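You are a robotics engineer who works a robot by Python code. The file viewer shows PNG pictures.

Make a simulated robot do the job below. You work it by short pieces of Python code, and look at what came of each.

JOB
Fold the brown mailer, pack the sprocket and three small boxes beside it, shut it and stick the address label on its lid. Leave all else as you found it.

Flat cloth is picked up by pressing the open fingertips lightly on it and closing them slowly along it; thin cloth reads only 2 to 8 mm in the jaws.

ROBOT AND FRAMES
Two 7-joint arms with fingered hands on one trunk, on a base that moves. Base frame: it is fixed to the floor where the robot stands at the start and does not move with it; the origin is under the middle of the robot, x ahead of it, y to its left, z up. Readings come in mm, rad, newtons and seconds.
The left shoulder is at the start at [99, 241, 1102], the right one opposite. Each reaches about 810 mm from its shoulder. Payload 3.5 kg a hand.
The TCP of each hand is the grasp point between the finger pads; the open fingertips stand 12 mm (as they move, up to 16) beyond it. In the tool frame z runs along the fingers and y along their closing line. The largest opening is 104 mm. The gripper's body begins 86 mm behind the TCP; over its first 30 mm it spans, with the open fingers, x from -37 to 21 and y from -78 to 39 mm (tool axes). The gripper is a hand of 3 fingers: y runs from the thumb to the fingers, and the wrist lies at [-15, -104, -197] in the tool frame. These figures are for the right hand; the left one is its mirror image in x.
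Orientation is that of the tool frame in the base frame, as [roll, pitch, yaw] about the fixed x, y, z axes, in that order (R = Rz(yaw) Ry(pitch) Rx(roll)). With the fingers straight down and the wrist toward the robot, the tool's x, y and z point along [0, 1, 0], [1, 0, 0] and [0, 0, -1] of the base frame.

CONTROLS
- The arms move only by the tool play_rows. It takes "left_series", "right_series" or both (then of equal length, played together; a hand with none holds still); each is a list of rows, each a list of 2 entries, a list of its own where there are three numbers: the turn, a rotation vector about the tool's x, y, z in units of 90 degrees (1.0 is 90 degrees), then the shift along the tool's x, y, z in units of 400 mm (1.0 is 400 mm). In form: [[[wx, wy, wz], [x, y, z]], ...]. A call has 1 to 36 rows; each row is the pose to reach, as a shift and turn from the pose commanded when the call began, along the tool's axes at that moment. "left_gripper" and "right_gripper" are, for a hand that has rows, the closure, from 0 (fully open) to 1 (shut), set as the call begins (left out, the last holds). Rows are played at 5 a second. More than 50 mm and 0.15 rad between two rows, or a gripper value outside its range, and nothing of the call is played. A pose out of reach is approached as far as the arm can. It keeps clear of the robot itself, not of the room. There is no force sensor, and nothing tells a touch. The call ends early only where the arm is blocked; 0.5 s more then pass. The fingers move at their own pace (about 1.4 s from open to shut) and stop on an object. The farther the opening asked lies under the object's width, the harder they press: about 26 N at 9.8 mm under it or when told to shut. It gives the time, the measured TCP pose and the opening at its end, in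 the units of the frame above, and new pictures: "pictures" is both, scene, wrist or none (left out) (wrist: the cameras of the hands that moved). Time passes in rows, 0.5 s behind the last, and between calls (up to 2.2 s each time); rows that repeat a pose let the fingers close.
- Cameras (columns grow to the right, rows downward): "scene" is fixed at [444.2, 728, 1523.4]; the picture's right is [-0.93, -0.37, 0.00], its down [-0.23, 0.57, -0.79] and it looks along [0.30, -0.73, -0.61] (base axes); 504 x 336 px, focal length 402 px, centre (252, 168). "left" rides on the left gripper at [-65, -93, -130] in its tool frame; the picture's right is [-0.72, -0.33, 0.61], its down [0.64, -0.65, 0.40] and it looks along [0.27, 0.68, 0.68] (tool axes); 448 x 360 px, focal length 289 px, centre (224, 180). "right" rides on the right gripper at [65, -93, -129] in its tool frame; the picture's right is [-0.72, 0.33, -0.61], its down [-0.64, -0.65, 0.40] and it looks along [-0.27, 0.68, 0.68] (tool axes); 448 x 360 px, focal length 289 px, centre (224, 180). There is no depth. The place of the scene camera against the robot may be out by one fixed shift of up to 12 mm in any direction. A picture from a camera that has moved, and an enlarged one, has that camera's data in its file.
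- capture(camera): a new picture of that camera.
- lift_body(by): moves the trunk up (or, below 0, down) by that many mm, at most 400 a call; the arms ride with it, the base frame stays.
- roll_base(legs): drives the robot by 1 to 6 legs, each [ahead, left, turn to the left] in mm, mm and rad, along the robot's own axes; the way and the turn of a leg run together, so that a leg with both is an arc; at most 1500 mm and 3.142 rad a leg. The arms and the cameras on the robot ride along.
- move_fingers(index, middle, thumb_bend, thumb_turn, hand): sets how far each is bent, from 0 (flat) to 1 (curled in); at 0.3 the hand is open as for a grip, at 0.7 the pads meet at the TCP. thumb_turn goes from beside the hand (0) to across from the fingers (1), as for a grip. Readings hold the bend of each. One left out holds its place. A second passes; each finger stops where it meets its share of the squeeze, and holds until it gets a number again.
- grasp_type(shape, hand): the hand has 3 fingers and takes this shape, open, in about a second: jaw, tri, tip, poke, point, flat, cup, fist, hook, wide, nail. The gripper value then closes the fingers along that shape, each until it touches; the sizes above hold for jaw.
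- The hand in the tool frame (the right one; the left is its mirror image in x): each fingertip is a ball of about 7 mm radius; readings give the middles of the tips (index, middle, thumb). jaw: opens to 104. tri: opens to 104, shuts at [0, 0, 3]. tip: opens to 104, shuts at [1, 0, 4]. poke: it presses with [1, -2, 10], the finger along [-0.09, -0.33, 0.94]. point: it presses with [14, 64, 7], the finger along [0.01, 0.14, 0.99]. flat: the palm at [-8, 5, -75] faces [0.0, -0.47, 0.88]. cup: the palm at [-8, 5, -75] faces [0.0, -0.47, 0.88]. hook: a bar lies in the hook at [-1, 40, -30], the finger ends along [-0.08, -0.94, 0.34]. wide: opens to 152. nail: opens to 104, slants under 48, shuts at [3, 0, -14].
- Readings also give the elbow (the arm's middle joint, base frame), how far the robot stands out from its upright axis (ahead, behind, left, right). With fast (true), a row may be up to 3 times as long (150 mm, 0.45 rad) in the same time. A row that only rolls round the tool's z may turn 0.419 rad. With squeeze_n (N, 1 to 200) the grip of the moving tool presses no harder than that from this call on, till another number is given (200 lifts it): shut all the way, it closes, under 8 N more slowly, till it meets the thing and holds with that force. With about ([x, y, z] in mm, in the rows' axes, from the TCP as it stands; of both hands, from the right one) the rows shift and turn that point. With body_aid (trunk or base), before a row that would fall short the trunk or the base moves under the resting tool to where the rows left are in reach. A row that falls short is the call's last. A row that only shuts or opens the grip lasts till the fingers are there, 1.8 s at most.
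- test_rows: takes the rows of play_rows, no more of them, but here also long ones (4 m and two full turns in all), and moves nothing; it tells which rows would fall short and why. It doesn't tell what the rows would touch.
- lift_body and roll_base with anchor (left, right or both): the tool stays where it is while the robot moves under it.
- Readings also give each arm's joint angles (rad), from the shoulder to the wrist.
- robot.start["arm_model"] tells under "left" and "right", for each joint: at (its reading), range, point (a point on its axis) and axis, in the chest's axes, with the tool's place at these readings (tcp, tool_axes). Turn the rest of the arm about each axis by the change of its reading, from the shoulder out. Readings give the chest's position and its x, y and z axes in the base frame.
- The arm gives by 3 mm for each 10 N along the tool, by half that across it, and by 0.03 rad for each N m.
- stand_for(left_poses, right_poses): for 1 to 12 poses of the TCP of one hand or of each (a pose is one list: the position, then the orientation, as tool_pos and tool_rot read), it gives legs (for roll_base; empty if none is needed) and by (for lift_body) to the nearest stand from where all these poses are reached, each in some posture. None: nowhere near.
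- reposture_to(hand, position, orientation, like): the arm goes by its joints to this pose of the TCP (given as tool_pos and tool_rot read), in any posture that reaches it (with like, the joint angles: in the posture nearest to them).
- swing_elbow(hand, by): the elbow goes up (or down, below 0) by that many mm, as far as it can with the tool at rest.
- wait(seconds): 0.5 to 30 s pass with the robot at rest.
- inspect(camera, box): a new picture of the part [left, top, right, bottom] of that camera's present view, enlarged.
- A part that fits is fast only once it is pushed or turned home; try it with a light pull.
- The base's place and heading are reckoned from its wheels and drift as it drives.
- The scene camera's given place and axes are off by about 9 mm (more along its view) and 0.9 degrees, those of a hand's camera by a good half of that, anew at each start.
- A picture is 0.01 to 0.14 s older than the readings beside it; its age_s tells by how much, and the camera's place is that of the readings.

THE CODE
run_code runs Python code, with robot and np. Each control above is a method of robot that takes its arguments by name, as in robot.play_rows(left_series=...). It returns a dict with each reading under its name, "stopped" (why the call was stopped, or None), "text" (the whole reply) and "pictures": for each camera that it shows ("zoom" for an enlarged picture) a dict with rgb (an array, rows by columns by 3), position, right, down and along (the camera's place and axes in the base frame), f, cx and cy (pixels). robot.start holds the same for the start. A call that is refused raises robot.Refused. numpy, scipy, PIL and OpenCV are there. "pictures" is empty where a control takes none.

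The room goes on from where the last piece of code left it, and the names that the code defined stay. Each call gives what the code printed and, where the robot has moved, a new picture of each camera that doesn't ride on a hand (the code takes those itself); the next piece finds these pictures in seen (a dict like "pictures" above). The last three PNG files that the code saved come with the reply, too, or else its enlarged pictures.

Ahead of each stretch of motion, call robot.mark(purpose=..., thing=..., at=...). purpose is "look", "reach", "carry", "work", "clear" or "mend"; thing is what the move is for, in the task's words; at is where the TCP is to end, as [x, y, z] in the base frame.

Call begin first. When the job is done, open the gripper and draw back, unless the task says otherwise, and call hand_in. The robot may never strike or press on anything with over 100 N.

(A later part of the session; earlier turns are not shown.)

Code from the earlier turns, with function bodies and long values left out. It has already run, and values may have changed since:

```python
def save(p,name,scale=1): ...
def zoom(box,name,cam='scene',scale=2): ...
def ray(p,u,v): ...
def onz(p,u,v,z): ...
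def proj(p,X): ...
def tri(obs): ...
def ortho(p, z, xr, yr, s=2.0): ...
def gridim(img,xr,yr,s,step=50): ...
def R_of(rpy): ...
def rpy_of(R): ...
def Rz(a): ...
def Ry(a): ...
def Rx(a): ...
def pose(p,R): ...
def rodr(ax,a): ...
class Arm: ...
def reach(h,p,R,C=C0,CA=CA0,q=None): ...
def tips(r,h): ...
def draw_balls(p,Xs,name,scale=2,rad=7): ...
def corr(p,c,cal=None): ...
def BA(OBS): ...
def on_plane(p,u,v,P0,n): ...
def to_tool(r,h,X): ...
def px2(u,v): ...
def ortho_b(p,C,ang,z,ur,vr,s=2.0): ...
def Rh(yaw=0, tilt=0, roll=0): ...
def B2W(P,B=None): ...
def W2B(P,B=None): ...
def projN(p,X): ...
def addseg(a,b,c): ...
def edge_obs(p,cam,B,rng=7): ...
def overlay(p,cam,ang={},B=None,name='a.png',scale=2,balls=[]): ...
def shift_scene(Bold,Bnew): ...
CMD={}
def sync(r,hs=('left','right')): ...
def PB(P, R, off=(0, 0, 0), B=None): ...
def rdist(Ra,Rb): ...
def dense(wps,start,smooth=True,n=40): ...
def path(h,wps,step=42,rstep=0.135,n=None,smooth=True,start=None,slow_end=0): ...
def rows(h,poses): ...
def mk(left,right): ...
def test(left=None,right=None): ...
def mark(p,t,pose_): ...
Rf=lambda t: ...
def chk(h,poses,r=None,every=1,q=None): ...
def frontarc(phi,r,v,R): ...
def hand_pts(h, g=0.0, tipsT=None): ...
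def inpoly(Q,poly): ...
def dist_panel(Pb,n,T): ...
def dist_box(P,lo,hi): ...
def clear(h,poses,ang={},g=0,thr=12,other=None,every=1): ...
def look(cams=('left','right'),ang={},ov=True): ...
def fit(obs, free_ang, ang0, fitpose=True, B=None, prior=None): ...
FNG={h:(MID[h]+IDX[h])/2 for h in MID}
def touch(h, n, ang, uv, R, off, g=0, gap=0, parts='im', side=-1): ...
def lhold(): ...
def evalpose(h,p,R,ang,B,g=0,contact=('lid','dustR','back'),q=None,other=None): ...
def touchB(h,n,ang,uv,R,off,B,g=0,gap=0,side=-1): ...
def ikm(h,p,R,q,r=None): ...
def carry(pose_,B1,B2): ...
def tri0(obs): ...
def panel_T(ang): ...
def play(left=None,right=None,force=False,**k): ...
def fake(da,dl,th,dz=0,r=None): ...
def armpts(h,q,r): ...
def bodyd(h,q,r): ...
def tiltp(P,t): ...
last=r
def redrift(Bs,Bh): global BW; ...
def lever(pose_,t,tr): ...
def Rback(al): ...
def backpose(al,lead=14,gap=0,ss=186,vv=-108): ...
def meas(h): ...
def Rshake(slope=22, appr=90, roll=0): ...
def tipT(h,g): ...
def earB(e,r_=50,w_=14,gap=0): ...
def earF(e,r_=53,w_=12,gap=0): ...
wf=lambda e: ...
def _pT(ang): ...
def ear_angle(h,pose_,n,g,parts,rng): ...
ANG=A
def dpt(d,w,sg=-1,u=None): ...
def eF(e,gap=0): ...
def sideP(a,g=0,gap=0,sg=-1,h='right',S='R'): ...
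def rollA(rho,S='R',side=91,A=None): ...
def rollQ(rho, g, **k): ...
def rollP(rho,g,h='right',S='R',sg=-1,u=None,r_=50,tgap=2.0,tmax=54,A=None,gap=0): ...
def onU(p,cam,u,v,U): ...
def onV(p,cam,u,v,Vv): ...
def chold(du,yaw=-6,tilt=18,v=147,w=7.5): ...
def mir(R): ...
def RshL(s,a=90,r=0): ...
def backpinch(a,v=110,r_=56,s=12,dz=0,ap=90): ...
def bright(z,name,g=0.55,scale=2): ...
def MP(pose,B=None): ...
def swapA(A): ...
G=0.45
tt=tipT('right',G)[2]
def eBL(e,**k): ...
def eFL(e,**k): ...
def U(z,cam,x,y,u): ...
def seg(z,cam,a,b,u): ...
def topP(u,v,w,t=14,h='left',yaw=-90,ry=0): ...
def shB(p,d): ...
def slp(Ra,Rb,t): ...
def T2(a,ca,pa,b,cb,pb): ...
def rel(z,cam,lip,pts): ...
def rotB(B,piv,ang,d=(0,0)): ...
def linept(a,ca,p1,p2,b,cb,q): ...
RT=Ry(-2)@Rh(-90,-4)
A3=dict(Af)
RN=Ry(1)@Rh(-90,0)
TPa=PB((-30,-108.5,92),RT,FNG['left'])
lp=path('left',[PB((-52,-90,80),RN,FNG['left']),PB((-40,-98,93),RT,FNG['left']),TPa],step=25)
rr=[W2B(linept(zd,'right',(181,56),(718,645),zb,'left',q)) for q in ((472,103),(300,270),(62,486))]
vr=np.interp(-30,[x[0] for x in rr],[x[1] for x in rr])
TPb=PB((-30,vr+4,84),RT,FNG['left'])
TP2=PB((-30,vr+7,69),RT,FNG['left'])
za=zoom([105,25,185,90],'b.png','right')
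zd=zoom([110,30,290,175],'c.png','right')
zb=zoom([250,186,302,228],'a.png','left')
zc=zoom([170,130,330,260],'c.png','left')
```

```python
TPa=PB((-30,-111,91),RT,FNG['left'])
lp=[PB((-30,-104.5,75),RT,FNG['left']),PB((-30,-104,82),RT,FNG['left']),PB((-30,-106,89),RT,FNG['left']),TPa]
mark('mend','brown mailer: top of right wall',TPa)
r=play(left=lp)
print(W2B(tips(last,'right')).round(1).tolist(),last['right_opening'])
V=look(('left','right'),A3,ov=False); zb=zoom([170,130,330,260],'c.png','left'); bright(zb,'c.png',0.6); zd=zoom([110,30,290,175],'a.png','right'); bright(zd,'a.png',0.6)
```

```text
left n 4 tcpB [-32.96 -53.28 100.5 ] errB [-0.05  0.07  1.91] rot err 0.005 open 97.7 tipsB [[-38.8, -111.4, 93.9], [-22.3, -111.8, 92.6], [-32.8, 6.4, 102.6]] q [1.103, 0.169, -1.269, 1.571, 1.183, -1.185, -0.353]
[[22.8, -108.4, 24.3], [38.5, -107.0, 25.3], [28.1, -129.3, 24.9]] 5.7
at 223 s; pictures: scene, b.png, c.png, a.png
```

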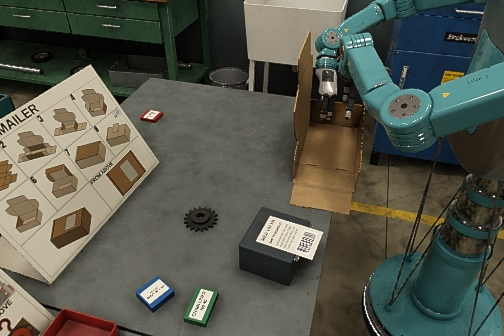

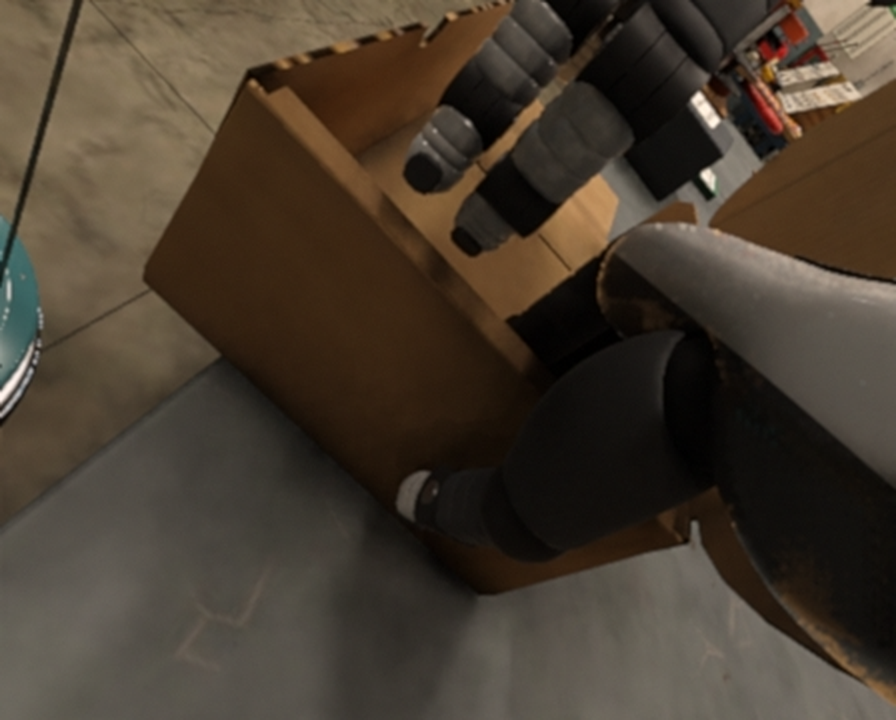

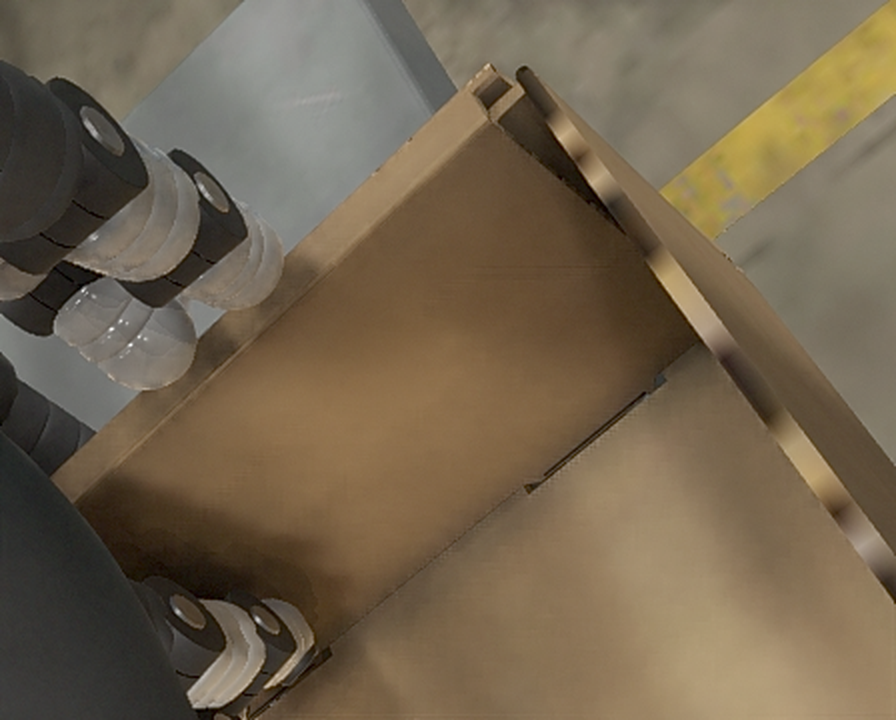

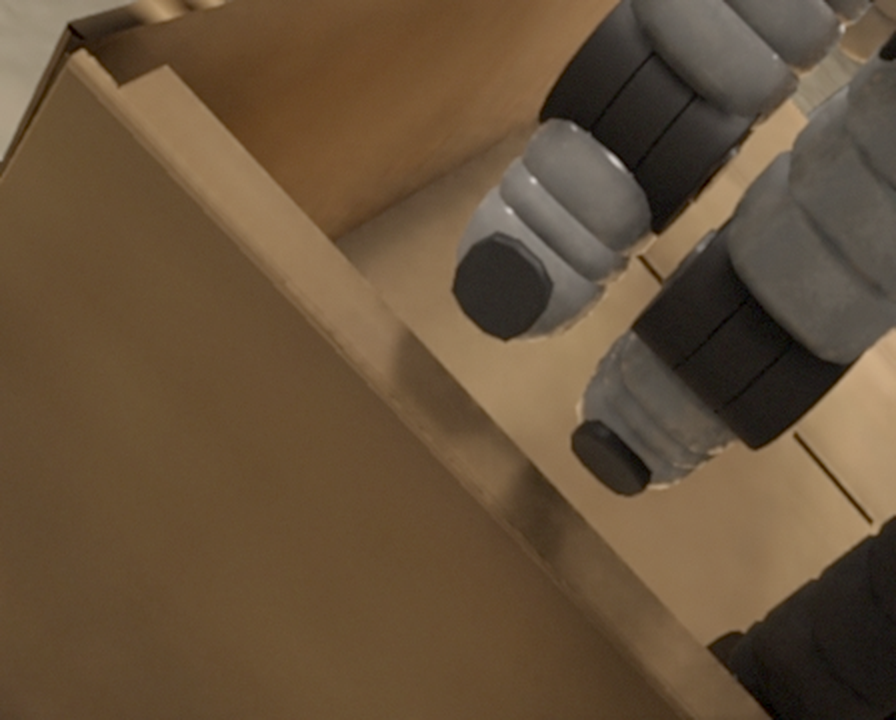

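```python
za=zoom([105,25,185,90],'b.png','right'); bright(za,'b.png',0.6); zt=zoom([254,190,306,232],'a.png','left'); bright(zt,'a.png',0.6)
rr=[W2B(linept(zd,'right',(167,67),(708,645),zb,'left',q)) for q in ((484,110),(310,278),(74,496))]; print(rr)
```

```text
[array([ -72.94, -112.96,   78.32]), array([ -38.84, -112.83,   78.11]), array([  11.77, -113.56,   78.37])]
at 226 s; pictures: b.png, a.png
```

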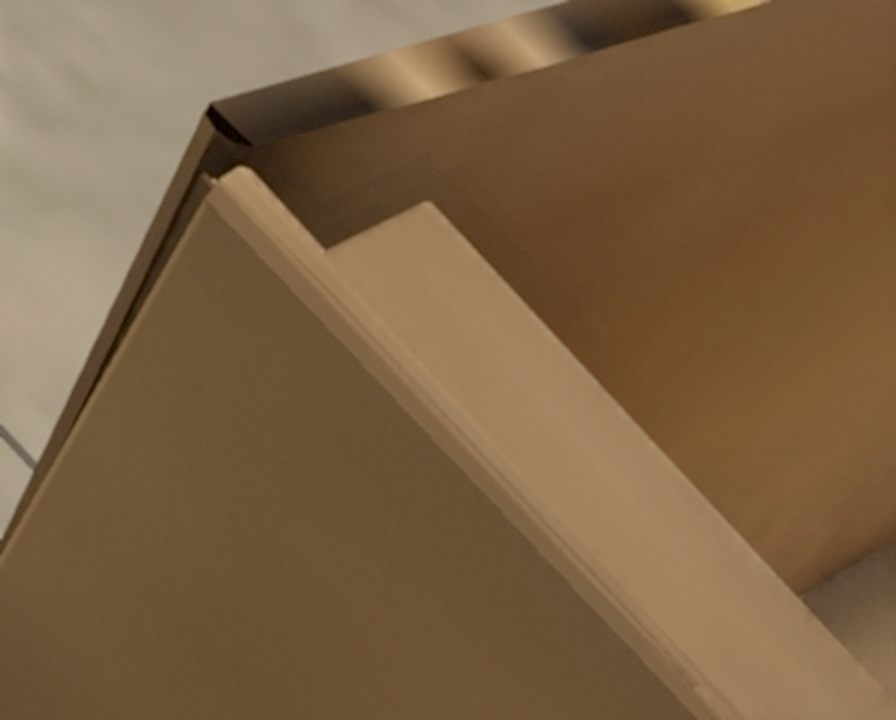

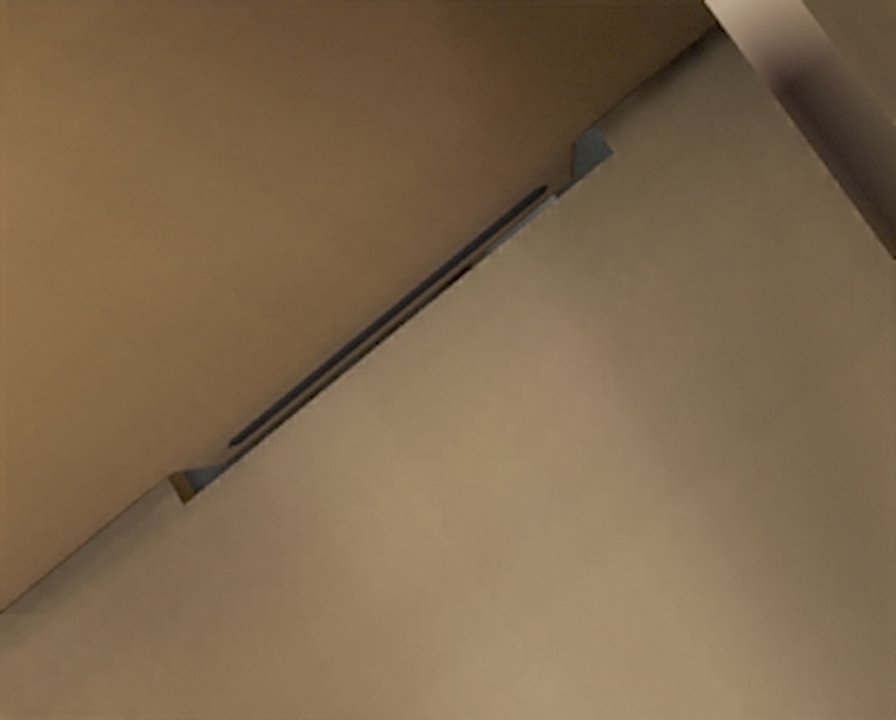

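```python
seg(za,'right',(325,251),(427,202),-73.5); seg(za,'right',(0,560),(212,195),-77.5)
o3=rel(zt,'left',[(186,503),(613,152)],{'sh':(167,475),'bead':(236,441),'tip':(225,464)})
TP2=PB((-30,-109.8,70),RT,FNG['left'])
mark('work','brown mailer: top of right wall',TP2)
r=play(left=path('left',[TP2],n=4))
print(W2B(tips(last,'right')).round(1).tolist(),last['right_opening'])
za=zoom([105,25,185,90],'b.png','right'); bright(za,'b.png',0.6); zd=zoom([110,30,290,175],'c.png','right'); bright(zd,'c.png',0.6)
zt=zoom([254,190,306,232],'a.png','left'); bright(zt,'a.png',0.6)
```

```text
[-116.4   75.4] [-109.7   76.2] len 6.8 ang 83.4
[-118.9   53.6] [-118.4   74.7] len 21.1 ang 1.4
  sh dv = 2.20 - 0.59 w u -23.5
  bead dv = 1.04 - 0.58 w u -28.1
  tip dv = 0.35 - 0.58 w u -26.9
 lip [[-23.6, -109.1, -0.0], [-55.5, -108.6, 0.0]]
left n 4 tcpB [-32.4  -57.51  90.4 ] errB [ 0.52 -5.36 12.81] rot err 0.047 open 97.9 tipsB [[-38.2, -115.8, 86.3], [-22.0, -120.5, 86.7], [-32.2, 2.2, 89.9]] q [1.066, 0.18, -1.265, 1.562, 1.175, -1.127, -0.389]
[[20.1, -108.9, 25.2], [36.7, -107.5, 26.2], [27.7, -131.2, 25.2]] 5.7
at 228 s; pictures: scene, b.png, c.png, a.png
```

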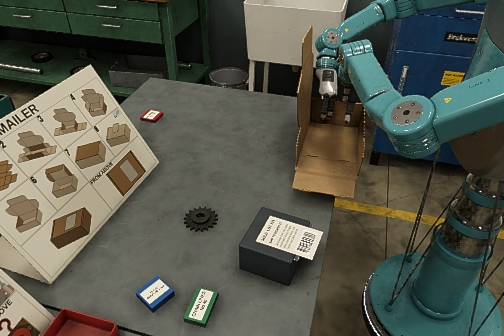

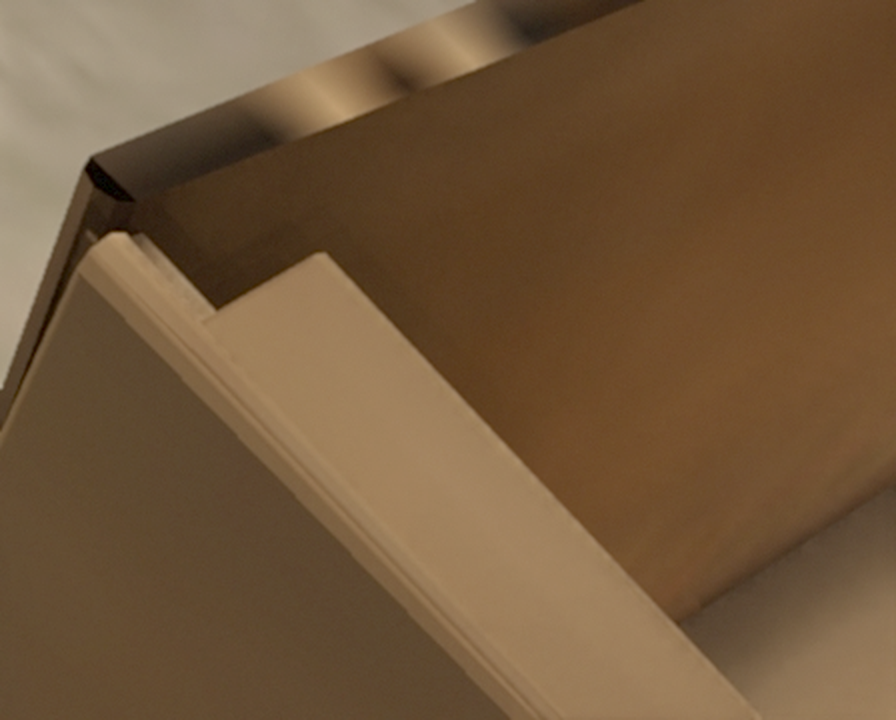

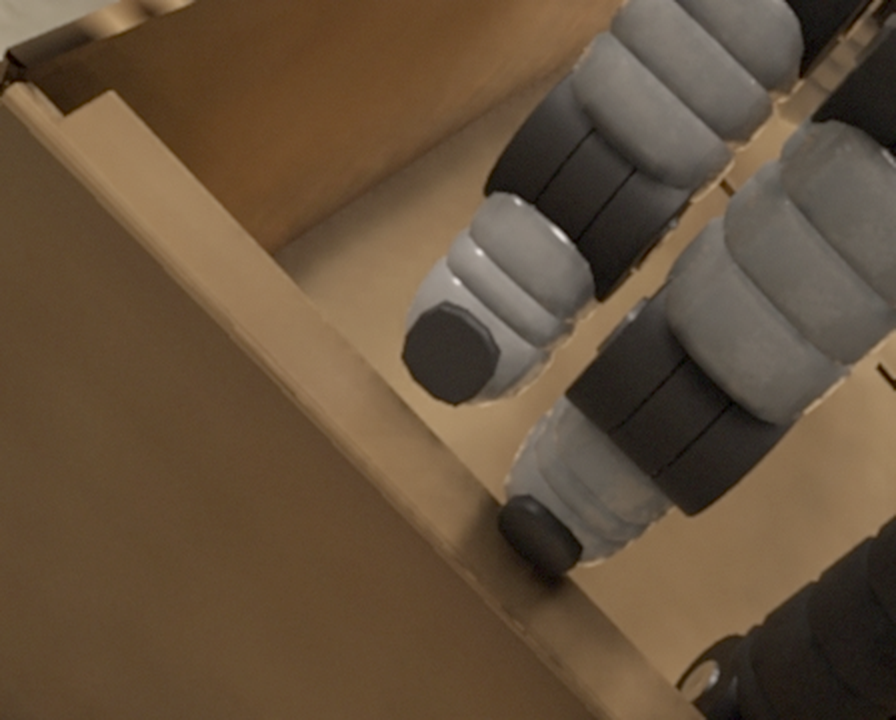

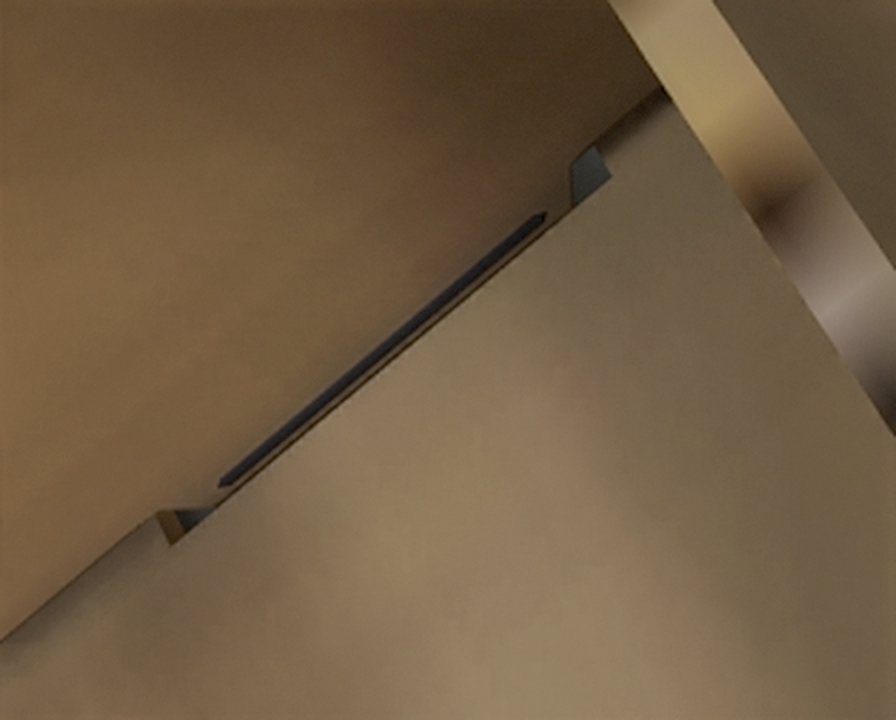

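```python
TPa=PB((-30,-110,93),RT,FNG['left'])
lp=[PB((-30,-109.8,77),RT,FNG['left']),PB((-30,-109.8,84),RT,FNG['left']),TPa]
mark('clear','brown mailer: right wall',TPa)
r=play(left=lp)
r=play(right=[CMD['right']]*2,rg=0.66,squeeze_n=200)
V=look(('left','right'),A3,ov=False); zt=zoom([254,190,306,232],'c.png','left'); bright(zt,'c.png',0.6)
```

```text
left n 3 tcpB [-32.52 -53.04 102.4 ] errB [ 0.39 -0.69  1.81] rot err 0.003 open 102.2 tipsB [[-38.2, -111.1, 95.8], [-21.3, -109.6, 94.1], [-32.5, 6.7, 104.5]] q [1.103, 0.168, -1.262, 1.571, 1.183, -1.19, -0.354]
right n 2 tcpB [  26.23 -116.92   29.1 ] errB [-0.63 -1.81 -0.9 ] rot err 0.006 open 34.3 tipsB [[17.5, -92.9, 27.1], [35.1, -91.1, 27.3], [28.6, -140.9, 24.3]] q [1.189, 0.714, -1.529, 1.389, -1.154, 0.909, 1.864]
at 232 s; pictures: scene, a.png, b.png, c.png
```

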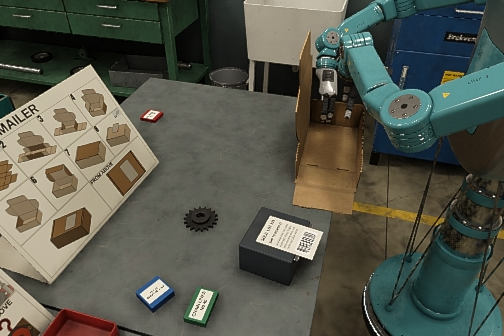

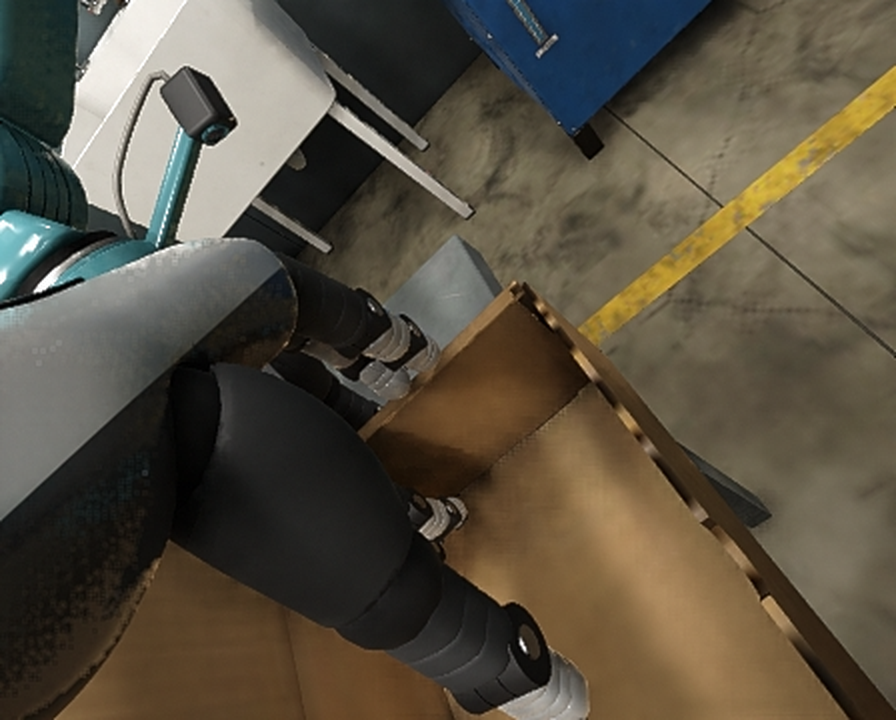

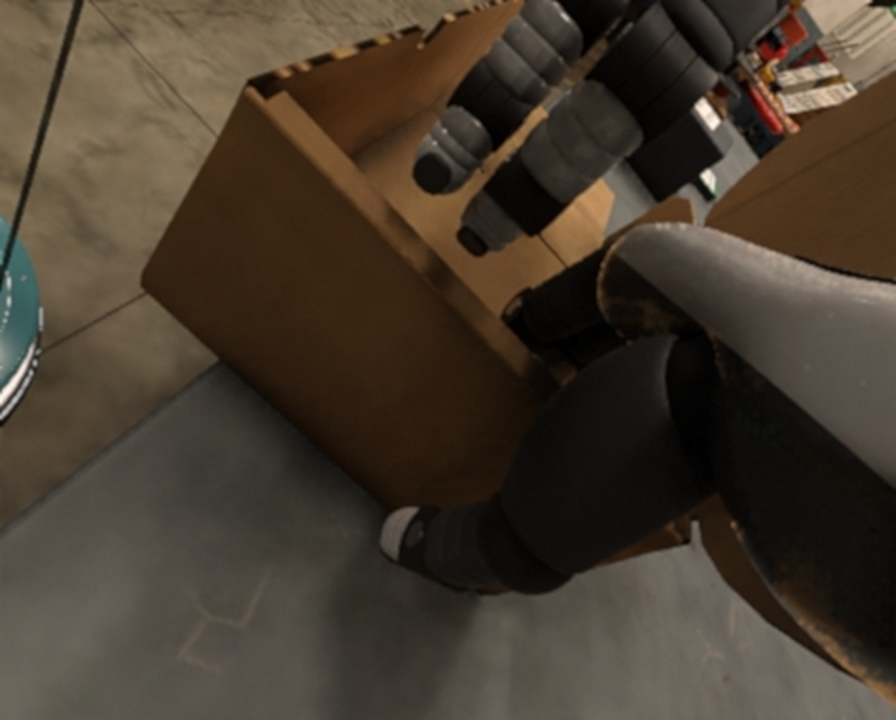

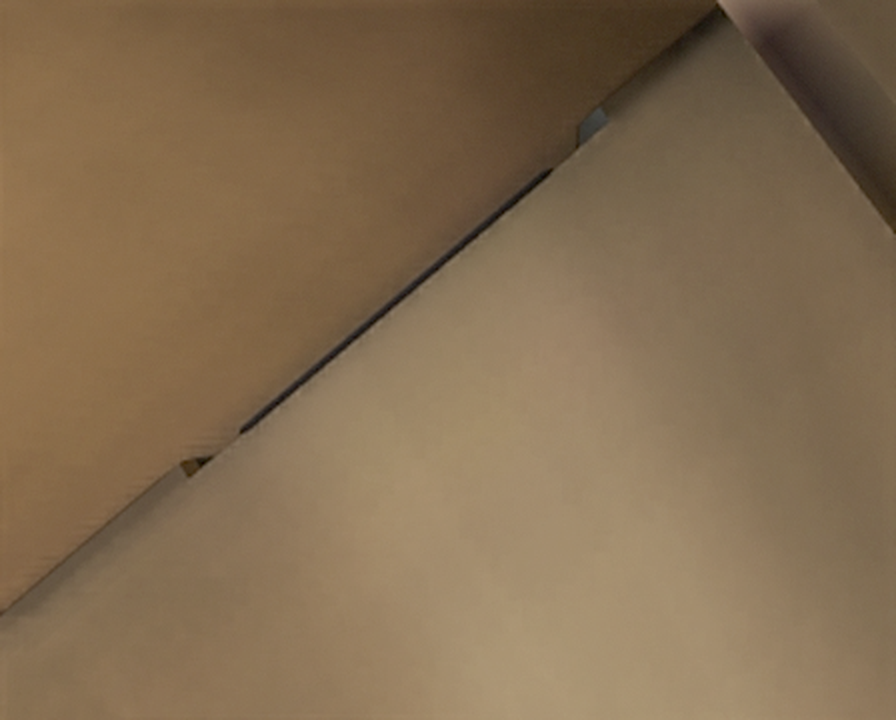

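```python
pr=V['right']; pl2=V['left']
za=zoom([105,25,185,90],'c.png','right'); bright(za,'c.png',0.6)
obs=[(zt,'left',191,478,'base',(-24,-109.3)),(zt,'left',608,122,'base',(-56,-109.3)),(pl2,'left',514,283,'sideR',(-77.5,-196,-1.3)),
(pl2,'left',524,285,'front',(-153,-115,-1.35)),(pl2,'left',862,715,'front',((-153,-115,-1.35),(-153,0,-1.35))),(pl2,'left',450,705,'back',((76,-115),(76,115))),(pl2,'left',295,665,'back',((153,-115),(153,115))),
(pr,'right',140,285,'sideR',(-77.5,-119,-2.7)),(pr,'right',249,87,'sideR',(-77.5,-196,-2)),(pr,'right',690,543,'sideR',(77.5,-196,-2.7)),(pr,'right',568,267,'base',(56,111.5)),(pr,'right',688,200,'earBL',(136,186))]
Bx,Af=fit(obs,['sideR','front','back'],dict(A3,stripR=83,rollR=96)); overlay(pl2,'left',Af,Bx,'a.png'); overlay(seen['scene'],'scene',Af,Bx,'b.png')
```

```text
B [ 583.97 -251.78    8.57  852.8 ] in table frame [-87.16 -63.85   0.  ] 3.0910577358379436 {'sideR': 90.5, 'front': 87.2, 'back': 83.0} res [-1.2   0.04 -0.94  0.03  1.04  0.68  0.97  0.17 -0.44  0.88 -0.81 -0.66 -0.59 -0.22  0.88 -2.33  0.39  1.77 -0.38 -4.67  0.05]
at 232 s; pictures: c.png, a.png, b.png
```

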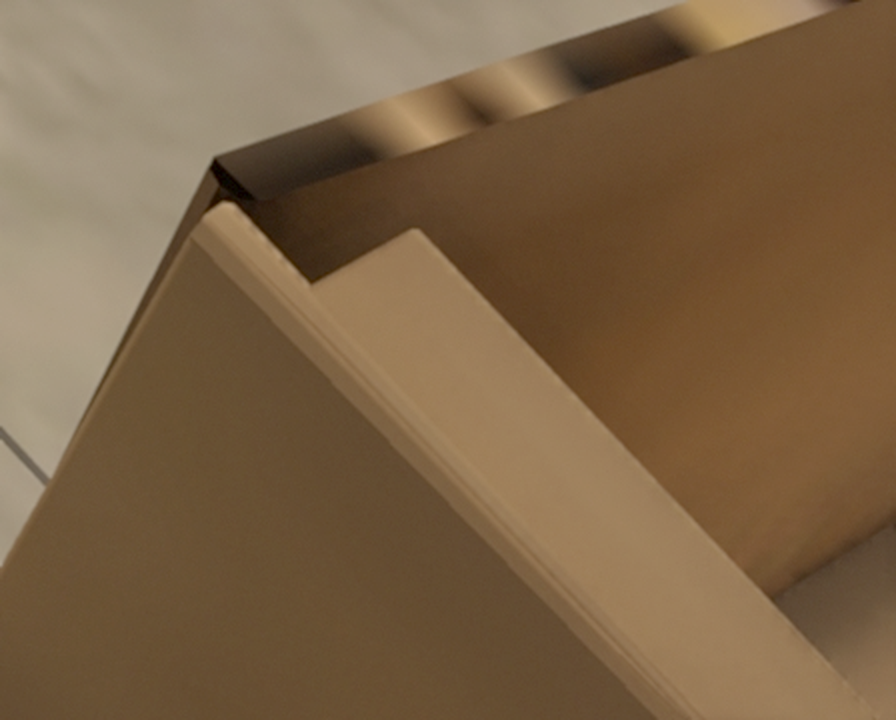

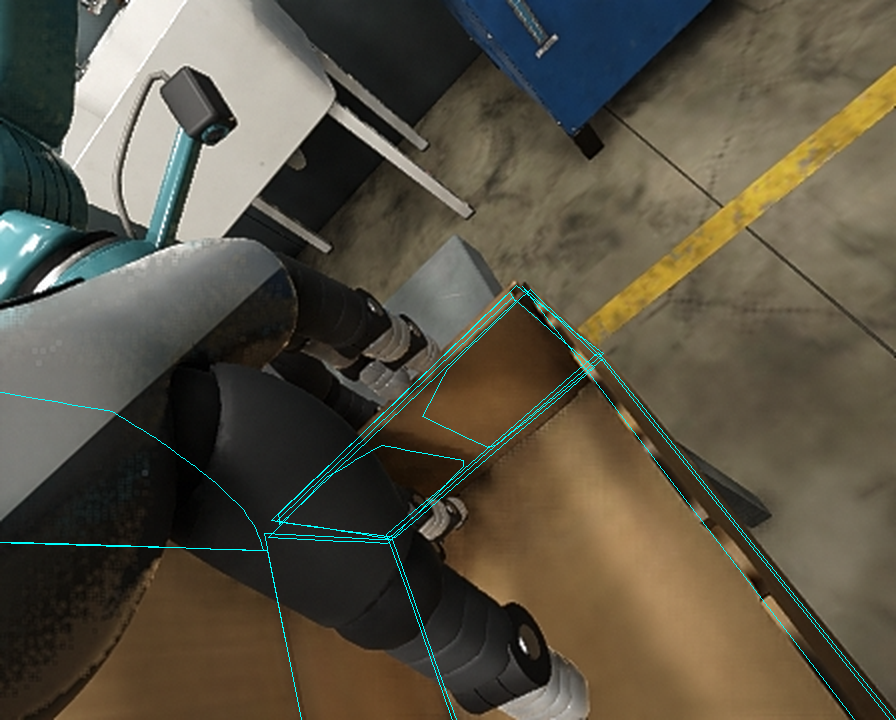

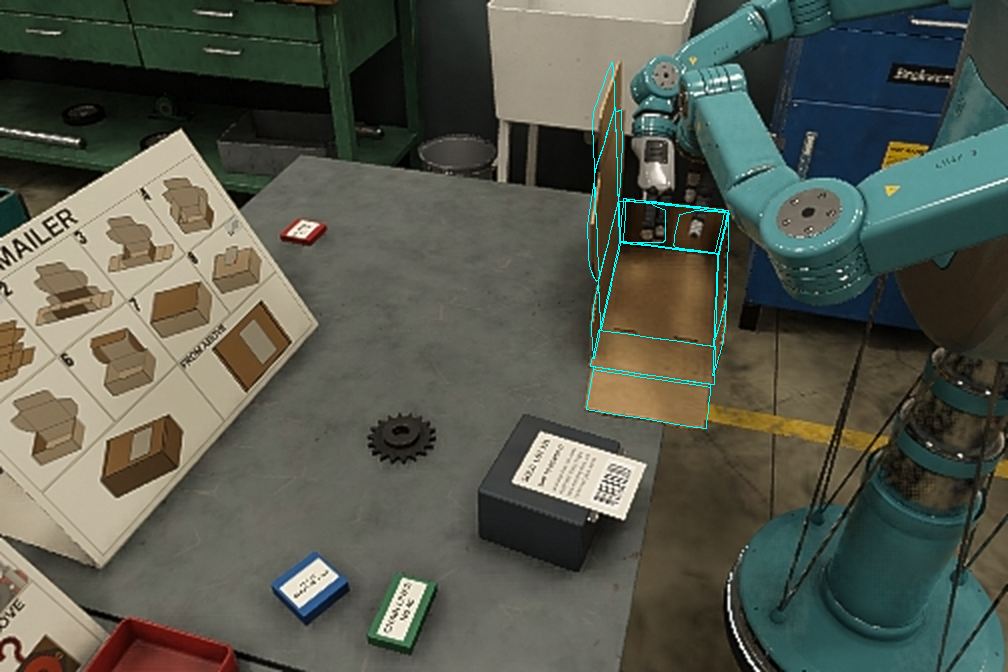

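```python
BOX=Bx.copy(); A3=dict(Af)
seg(za,'right',(310,286),(413,229),-73.5)
r=robot.wait(seconds=8); last=r
za2=zoom([105,25,185,90],'b.png','right'); bright(za2,'b.png',0.6); zt2=zoom([254,190,306,232],'a.png','left'); bright(zt2,'a.png',0.6)
```

```text
[-118.9   77. ] [-112.7   78.3] len 6.3 ang 78.5
at 240 s; pictures: scene, b.png, a.png
```

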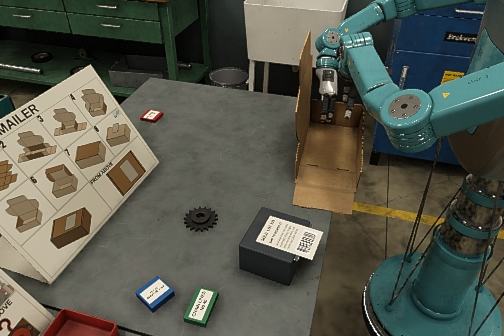

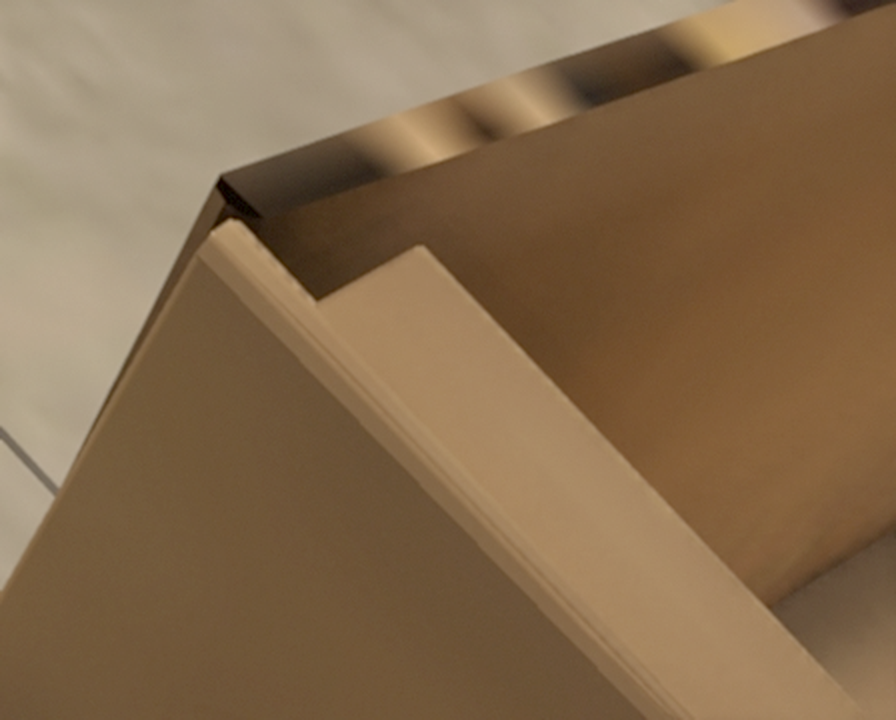

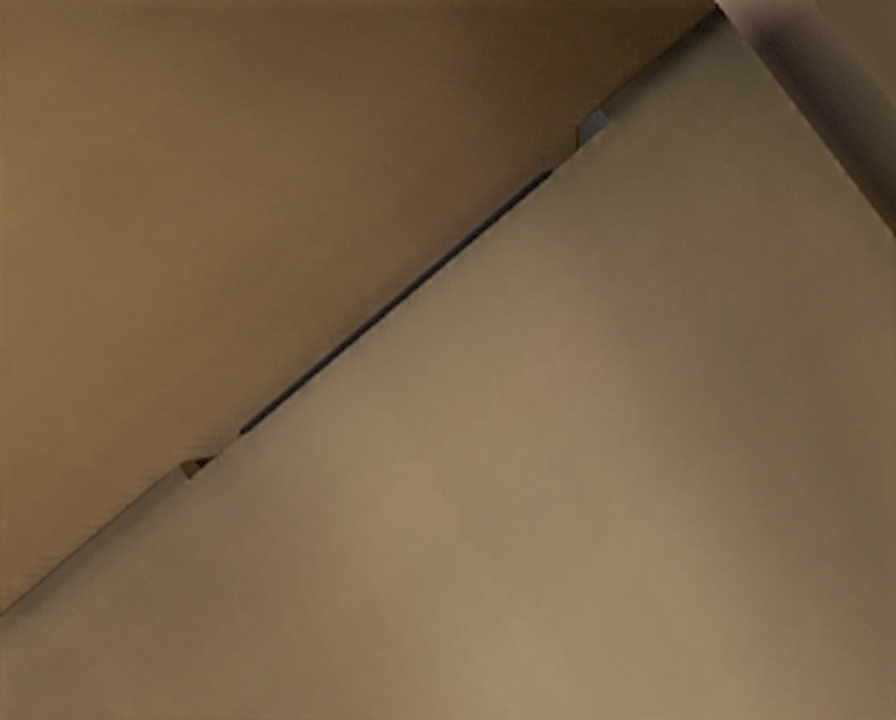

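```python
A3.update(front=87,back=83,sideR=90,stripR=82,rollR=97)
RHd=Ry(-6)@Rh(90,-0.5); HOLD=PB((12,-34,-1.0),RHd); pre=(HOLD[0]+[0,0,50],HOLD[1]); over=PB((12,-46,106),RHd)
up1=PB((24,-116,70),Rh(90,3)); up2=PB((20,-108,106),Ry(-3)@Rh(90,2))
E0=eBL(0,gap=9); RE=Rz(-BOX[2])@E0[1]; print(W2B(E0[0]))
lpA=path('left',[PB((-35,30,122),slp(RT,RE,0.12)),PB((-20,170,112),slp(RT,RE,0.5)),PB((45,212,72),slp(RT,RE,0.88)),PB((84,205,45),RE),E0],step=45,slow_end=20)
n1=5
rpA=[CMD['right']]+path('right',[up1,up2],n=n1-1); rpB=path('right',[over,pre,HOLD],start=up2,slow_end=25,step=35)
print(len(lpA),len(rpA),len(rpB))
clear('left',lpA,A3,g=[0,0.15,0.3]+[G]*30,thr=12,other=(rpA+rpB,0.3)); print()
clear('right',rpA+rpB,A3,g=[0.66]*n1+[0.45,0.25,0.1]+[0]*20,thr=10,other=(lpA,G)); test(left=lpA,right=rpA+rpB)
```

```text
[ 61.83 159.96  30.43]
18 5 6
l 17 ['earBL/m 7', 'table/m 8']

r 8 ['rollR/t 10']
r 9 ['base/i 1', 'rollR/t 9', 'table/i 4']
r 10 ['base/t -8', 'rollR/t 10', 'table/t -7']
TEST 18 11 every row is in reach
left fingertips at the last pose, as now bent (base frame): [[679.0, -75.0, 877.0], [675.0, -69.0, 861.0], [565.0, -102.0, 895.0]]
right fingertips at the last pose, as now bent (base frame): [[591.0, -260.0, 846.0], [607.0, -258.0, 848.0], [604.0, -309.0, 849.0]]
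at 240 s; pictures: scene
```

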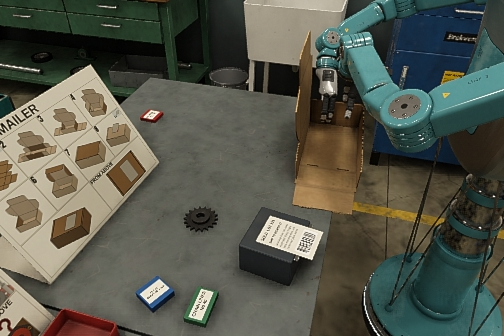

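```python
rp=path('right',[up1,up2,over,pre,HOLD],slow_end=25,step=30)
clear('right',rp,A3,g=[0.45,0.25,0.1]+[0]*20,thr=9,other=(lpA,0.2)); print(len(rp))
mark('reach','brown mailer: base and left back ear',E0)
r=play(left=lpA,right=rp,lg=G,rg=0.0)
V=look(('left','right','scene'),A3)
```

```text
r 5 ['rollR/t 9']
r 7 ['base/i 1', 'table/i 4']
r 8 ['base/t -8', 'table/t -7']
9
left n 18 tcpB [ 64.36 160.59  31.2 ] errB [2.54 0.63 0.77] rot err 0.004 open 56.5 tipsB [[99.9, 158.8, 28.0], [97.8, 165.2, 13.1], [29.1, 153.9, 36.6]] q [0.522, 0.733, -0.902, 1.471, 1.768, -0.312, 0.429]
right n 9 tcpB [ 12.16 -31.58   7.9 ] errB [0.16 2.42 8.9 ] rot err 0.025 open 91.4 tipsB [[5.8, 27.1, 6.1], [24.9, 32.2, 6.8], [11.4, -90.2, 6.2]] q [1.225, 0.585, -1.684, 1.55, -1.566, 0.623, 2.368]
at 246 s; pictures: scene, a.png, b.png, c.png
```

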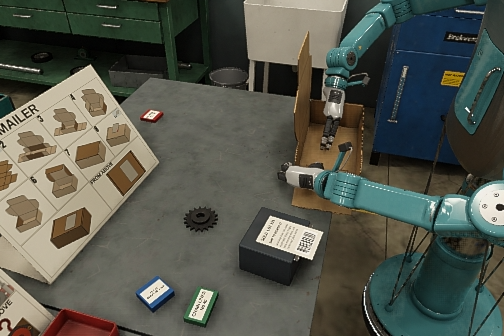

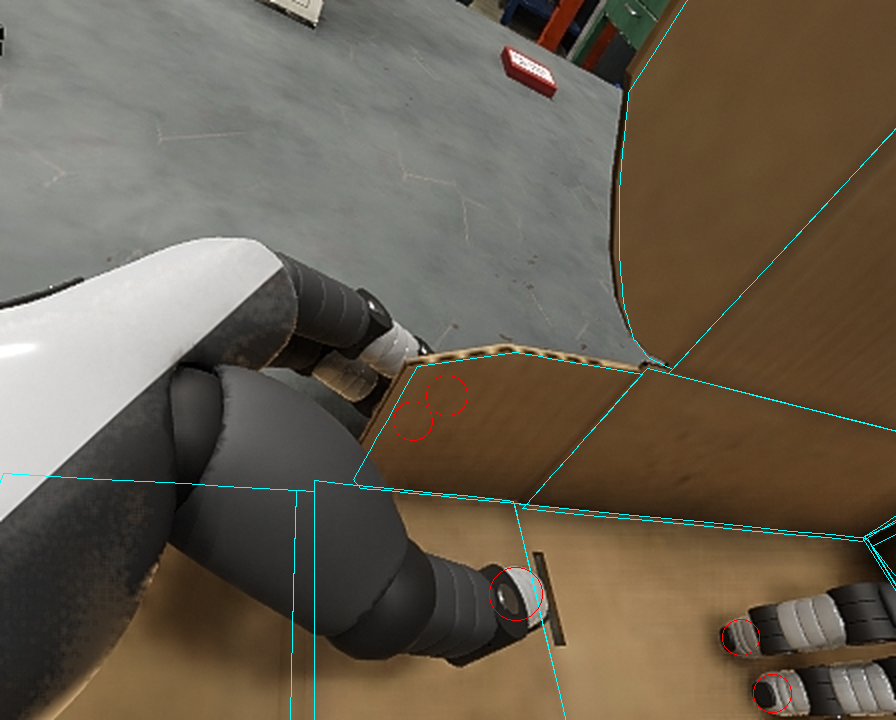

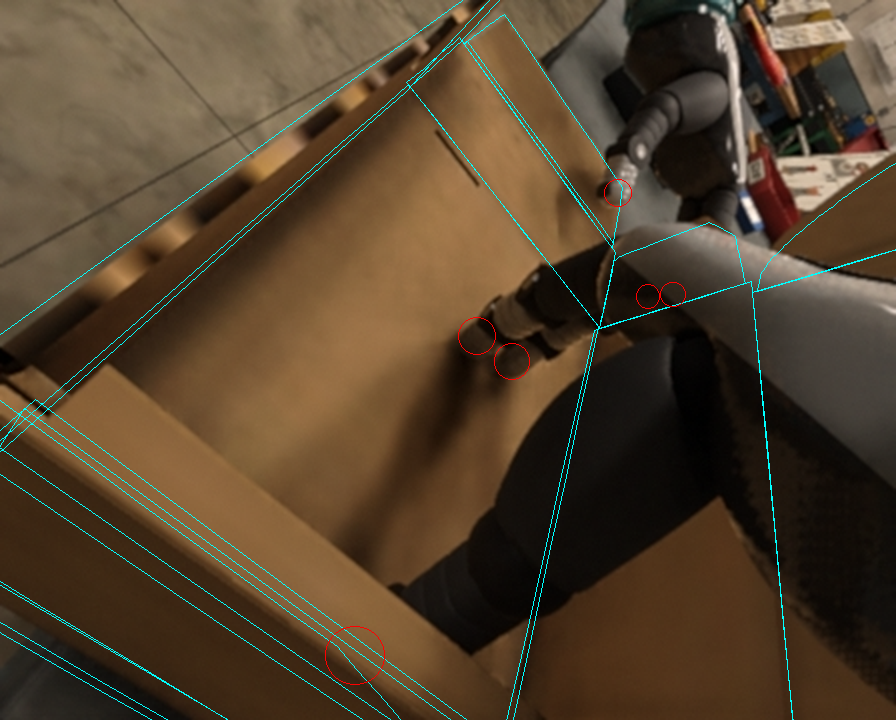

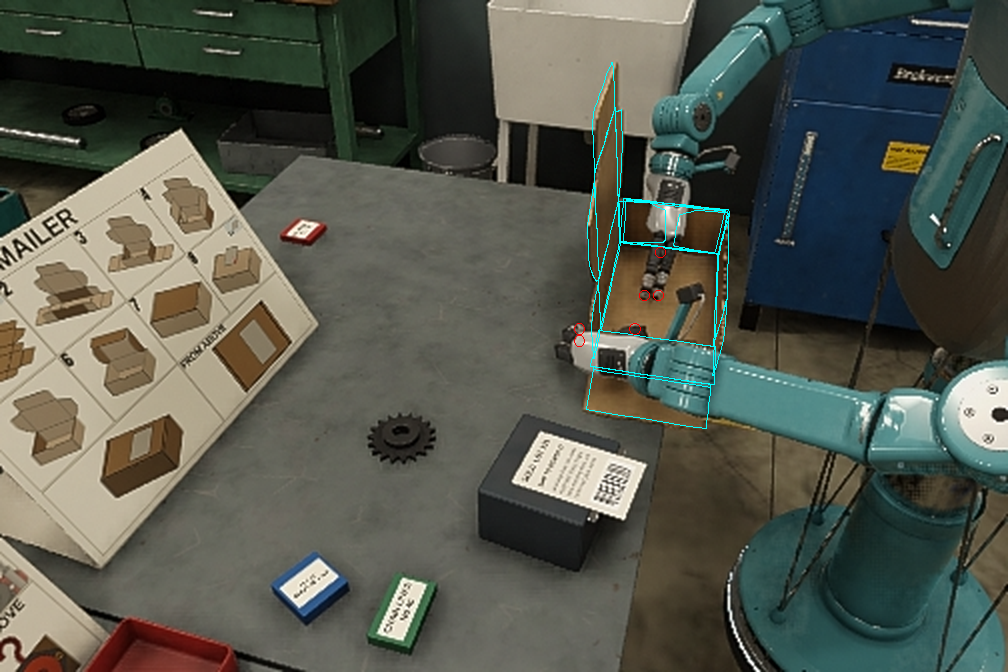

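```python
def earF(e,r_=53,w_=12,gap=0):
    Re=Rshake(24,np.interp(e,[0,90,137],[74,74,80]),-10); fr=np.interp(e,[0,20,60,137],[89,91,91,91])
    return touch('right','earFR',dict(ANG,front=fr,earFR=e),(-76.5-w_,-115-r_),Re,tt,g=G,gap=gap,parts='t')
es=[0,12,26,42,58,74,88,102]; lp1=path('left',[eBL(e) for e in es],step=16,smooth=False)
F0=eFL(0,w_=14,gap=9); RF=Rz(-BOX[2])@F0[1]; TT=tipT('left',G)[2]; R102=Rz(-BOX[2])@lp1[-1][1]
lp2=path('left',[PB((-48,165,42),slp(R102,RF,0.3),TT),PB((-68,203,32),slp(R102,RF,0.7),TT),PB((-95,200,20),RF,TT),F0],start=lp1[-1],step=35,slow_end=15)
clear('left',lp2,dict(A3,earBL=72,back=87),g=G,thr=8,other=([HOLD],0)); print(len(lp1),len(lp2)); test(left=lp1+lp2)
mark('work','brown mailer: left back ear',lp1[-1])
r=play(left=lp1+lp2)
A3.update(earBL=75,back=86)
V=look(('left','right','scene'),A3)
```

```text
l 0 ['earBL/i 3']
l 5 ['sideL/m 6']
6 6
TEST 12 0 every row is in reach
left fingertips at the last pose, as now bent (base frame): [[533.0, -79.0, 882.0], [533.0, -72.0, 867.0], [466.0, -100.0, 866.0]]
left n 12 tcpB [-58.74 178.52  20.4 ] errB [1.2  0.86 1.24] rot err 0.004 open 56.7 tipsB [[-22.8, 179.7, 30.2], [-21.8, 187.0, 14.9], [-93.0, 168.7, 13.3]] q [-0.253, 0.555, -0.281, 1.801, 2.039, -0.279, -0.517]
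at 254 s; pictures: scene, a.png, b.png, c.png
```

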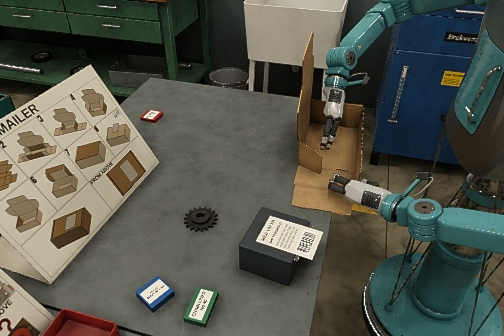

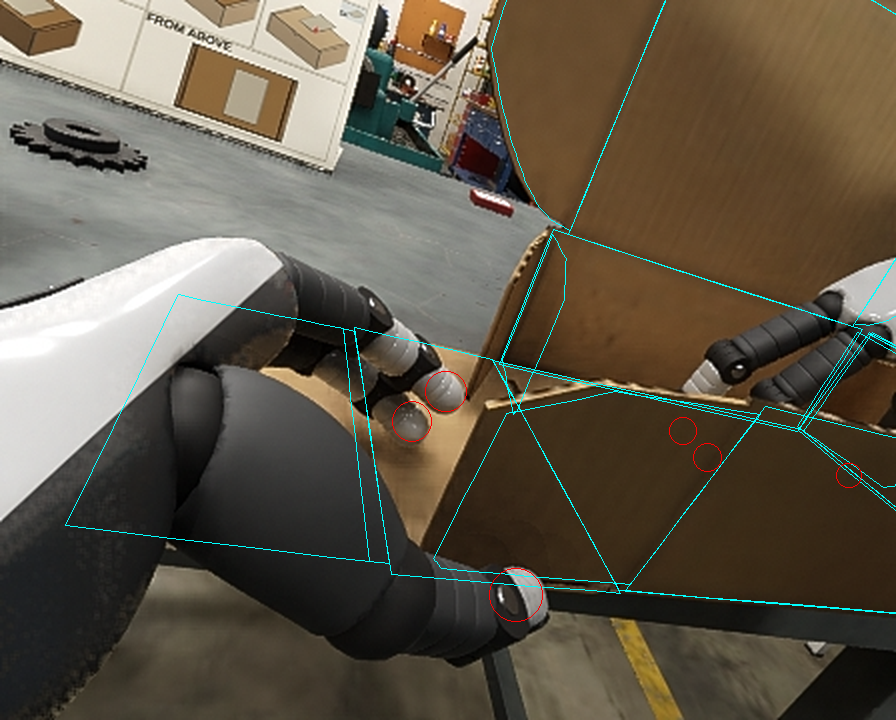

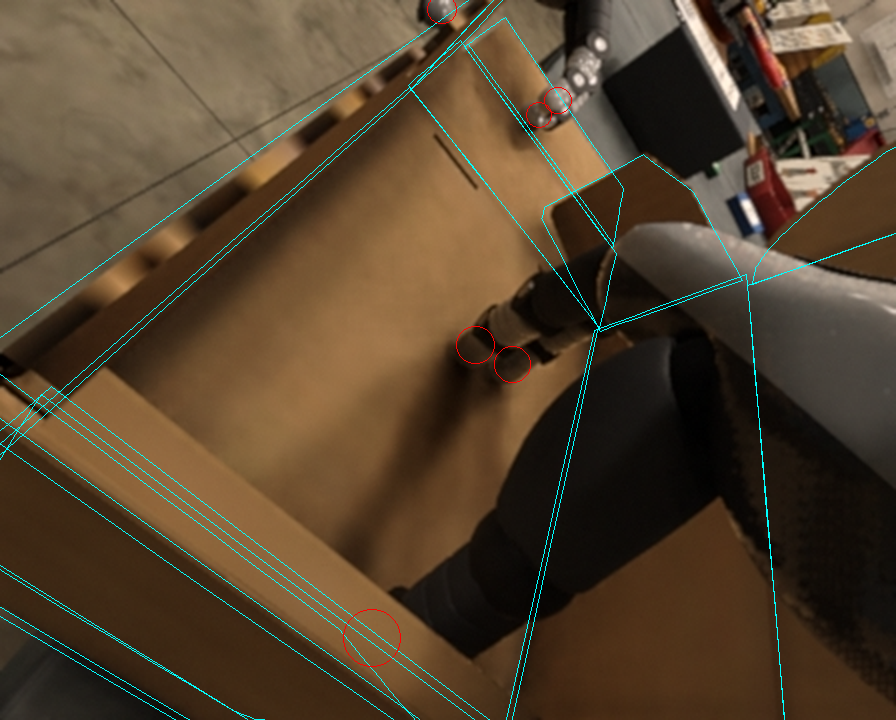

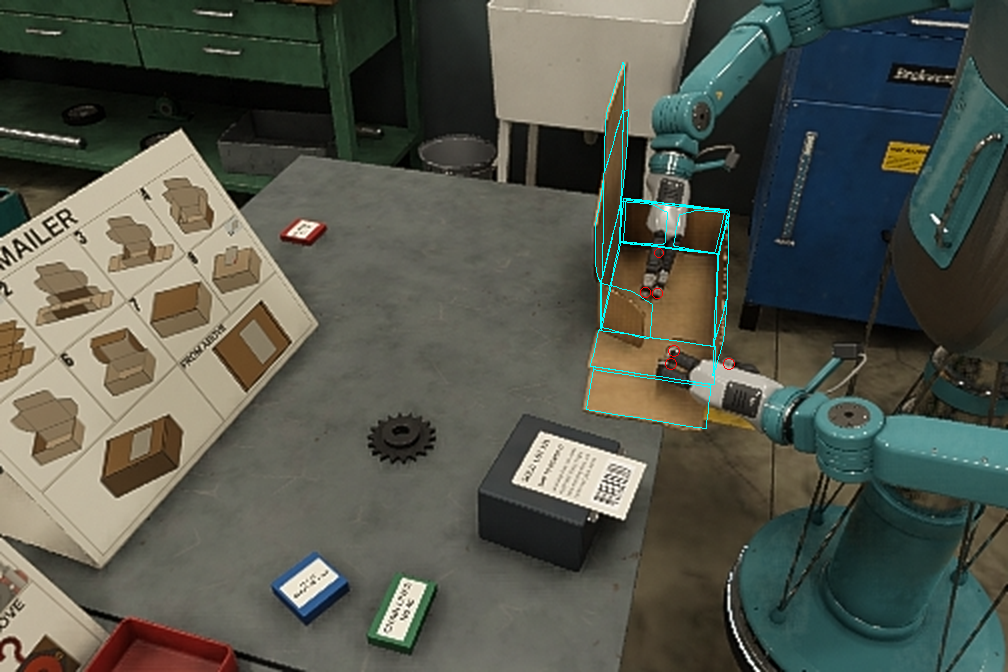

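```python
es=[0,12,26,42,58,74,88,102,114,126]; lp1=path('left',[eFL(e,w_=14) for e in es],step=16,smooth=False)
for e in (114,126): print(W2B(eFL(e,w_=14)[0]+np.array(tipT('left',G))@eFL(e,w_=14)[1].T).round().tolist())
RL_=Rz(-BOX[2])@lp1[-1][1]
lp2=path('left',[PB((-25,130,14),RL_,TT),PB((-35,175,30),RL_,TT)],start=lp1[-1],step=25)
clear('left',lp1[-2:],dict(A3,earBL=130,earFL=126,front=91),g=G,thr=15,other=([HOLD],0))
mark('work','brown mailer: left front ear',lp1[-1])
r=play(left=lp1+lp2)
A3.update(earBL=90,earFL=90,front=90)
V=look(('left','right','scene'),A3)
```

```text
[[45.0, 109.0, 28.0], [47.0, 116.0, 13.0], [-24.0, 101.0, 12.0]]
[[42.0, 96.0, 28.0], [43.0, 104.0, 13.0], [-28.0, 91.0, 12.0]]
l 0 ['base/t 4', 'earBL/i 10', 'earFL/t 13', 'sideL/m 6', 'table/t 7']
l 1 ['base/t 4', 'earBL/i 1', 'earFL/t -0', 'sideL/m 10', 'table/t 7']
left n 13 tcpB [ -0.93 182.96  37.6 ] errB [-1.15  1.1   0.78] rot err 0.005 open 56.2 tipsB [[34.9, 181.3, 47.5], [36.6, 188.4, 32.2], [-36.1, 175.1, 30.8]] q [0.019, 0.649, -0.426, 1.669, 2.098, -0.319, -0.426]
at 259 s; pictures: scene, a.png, b.png, c.png
```

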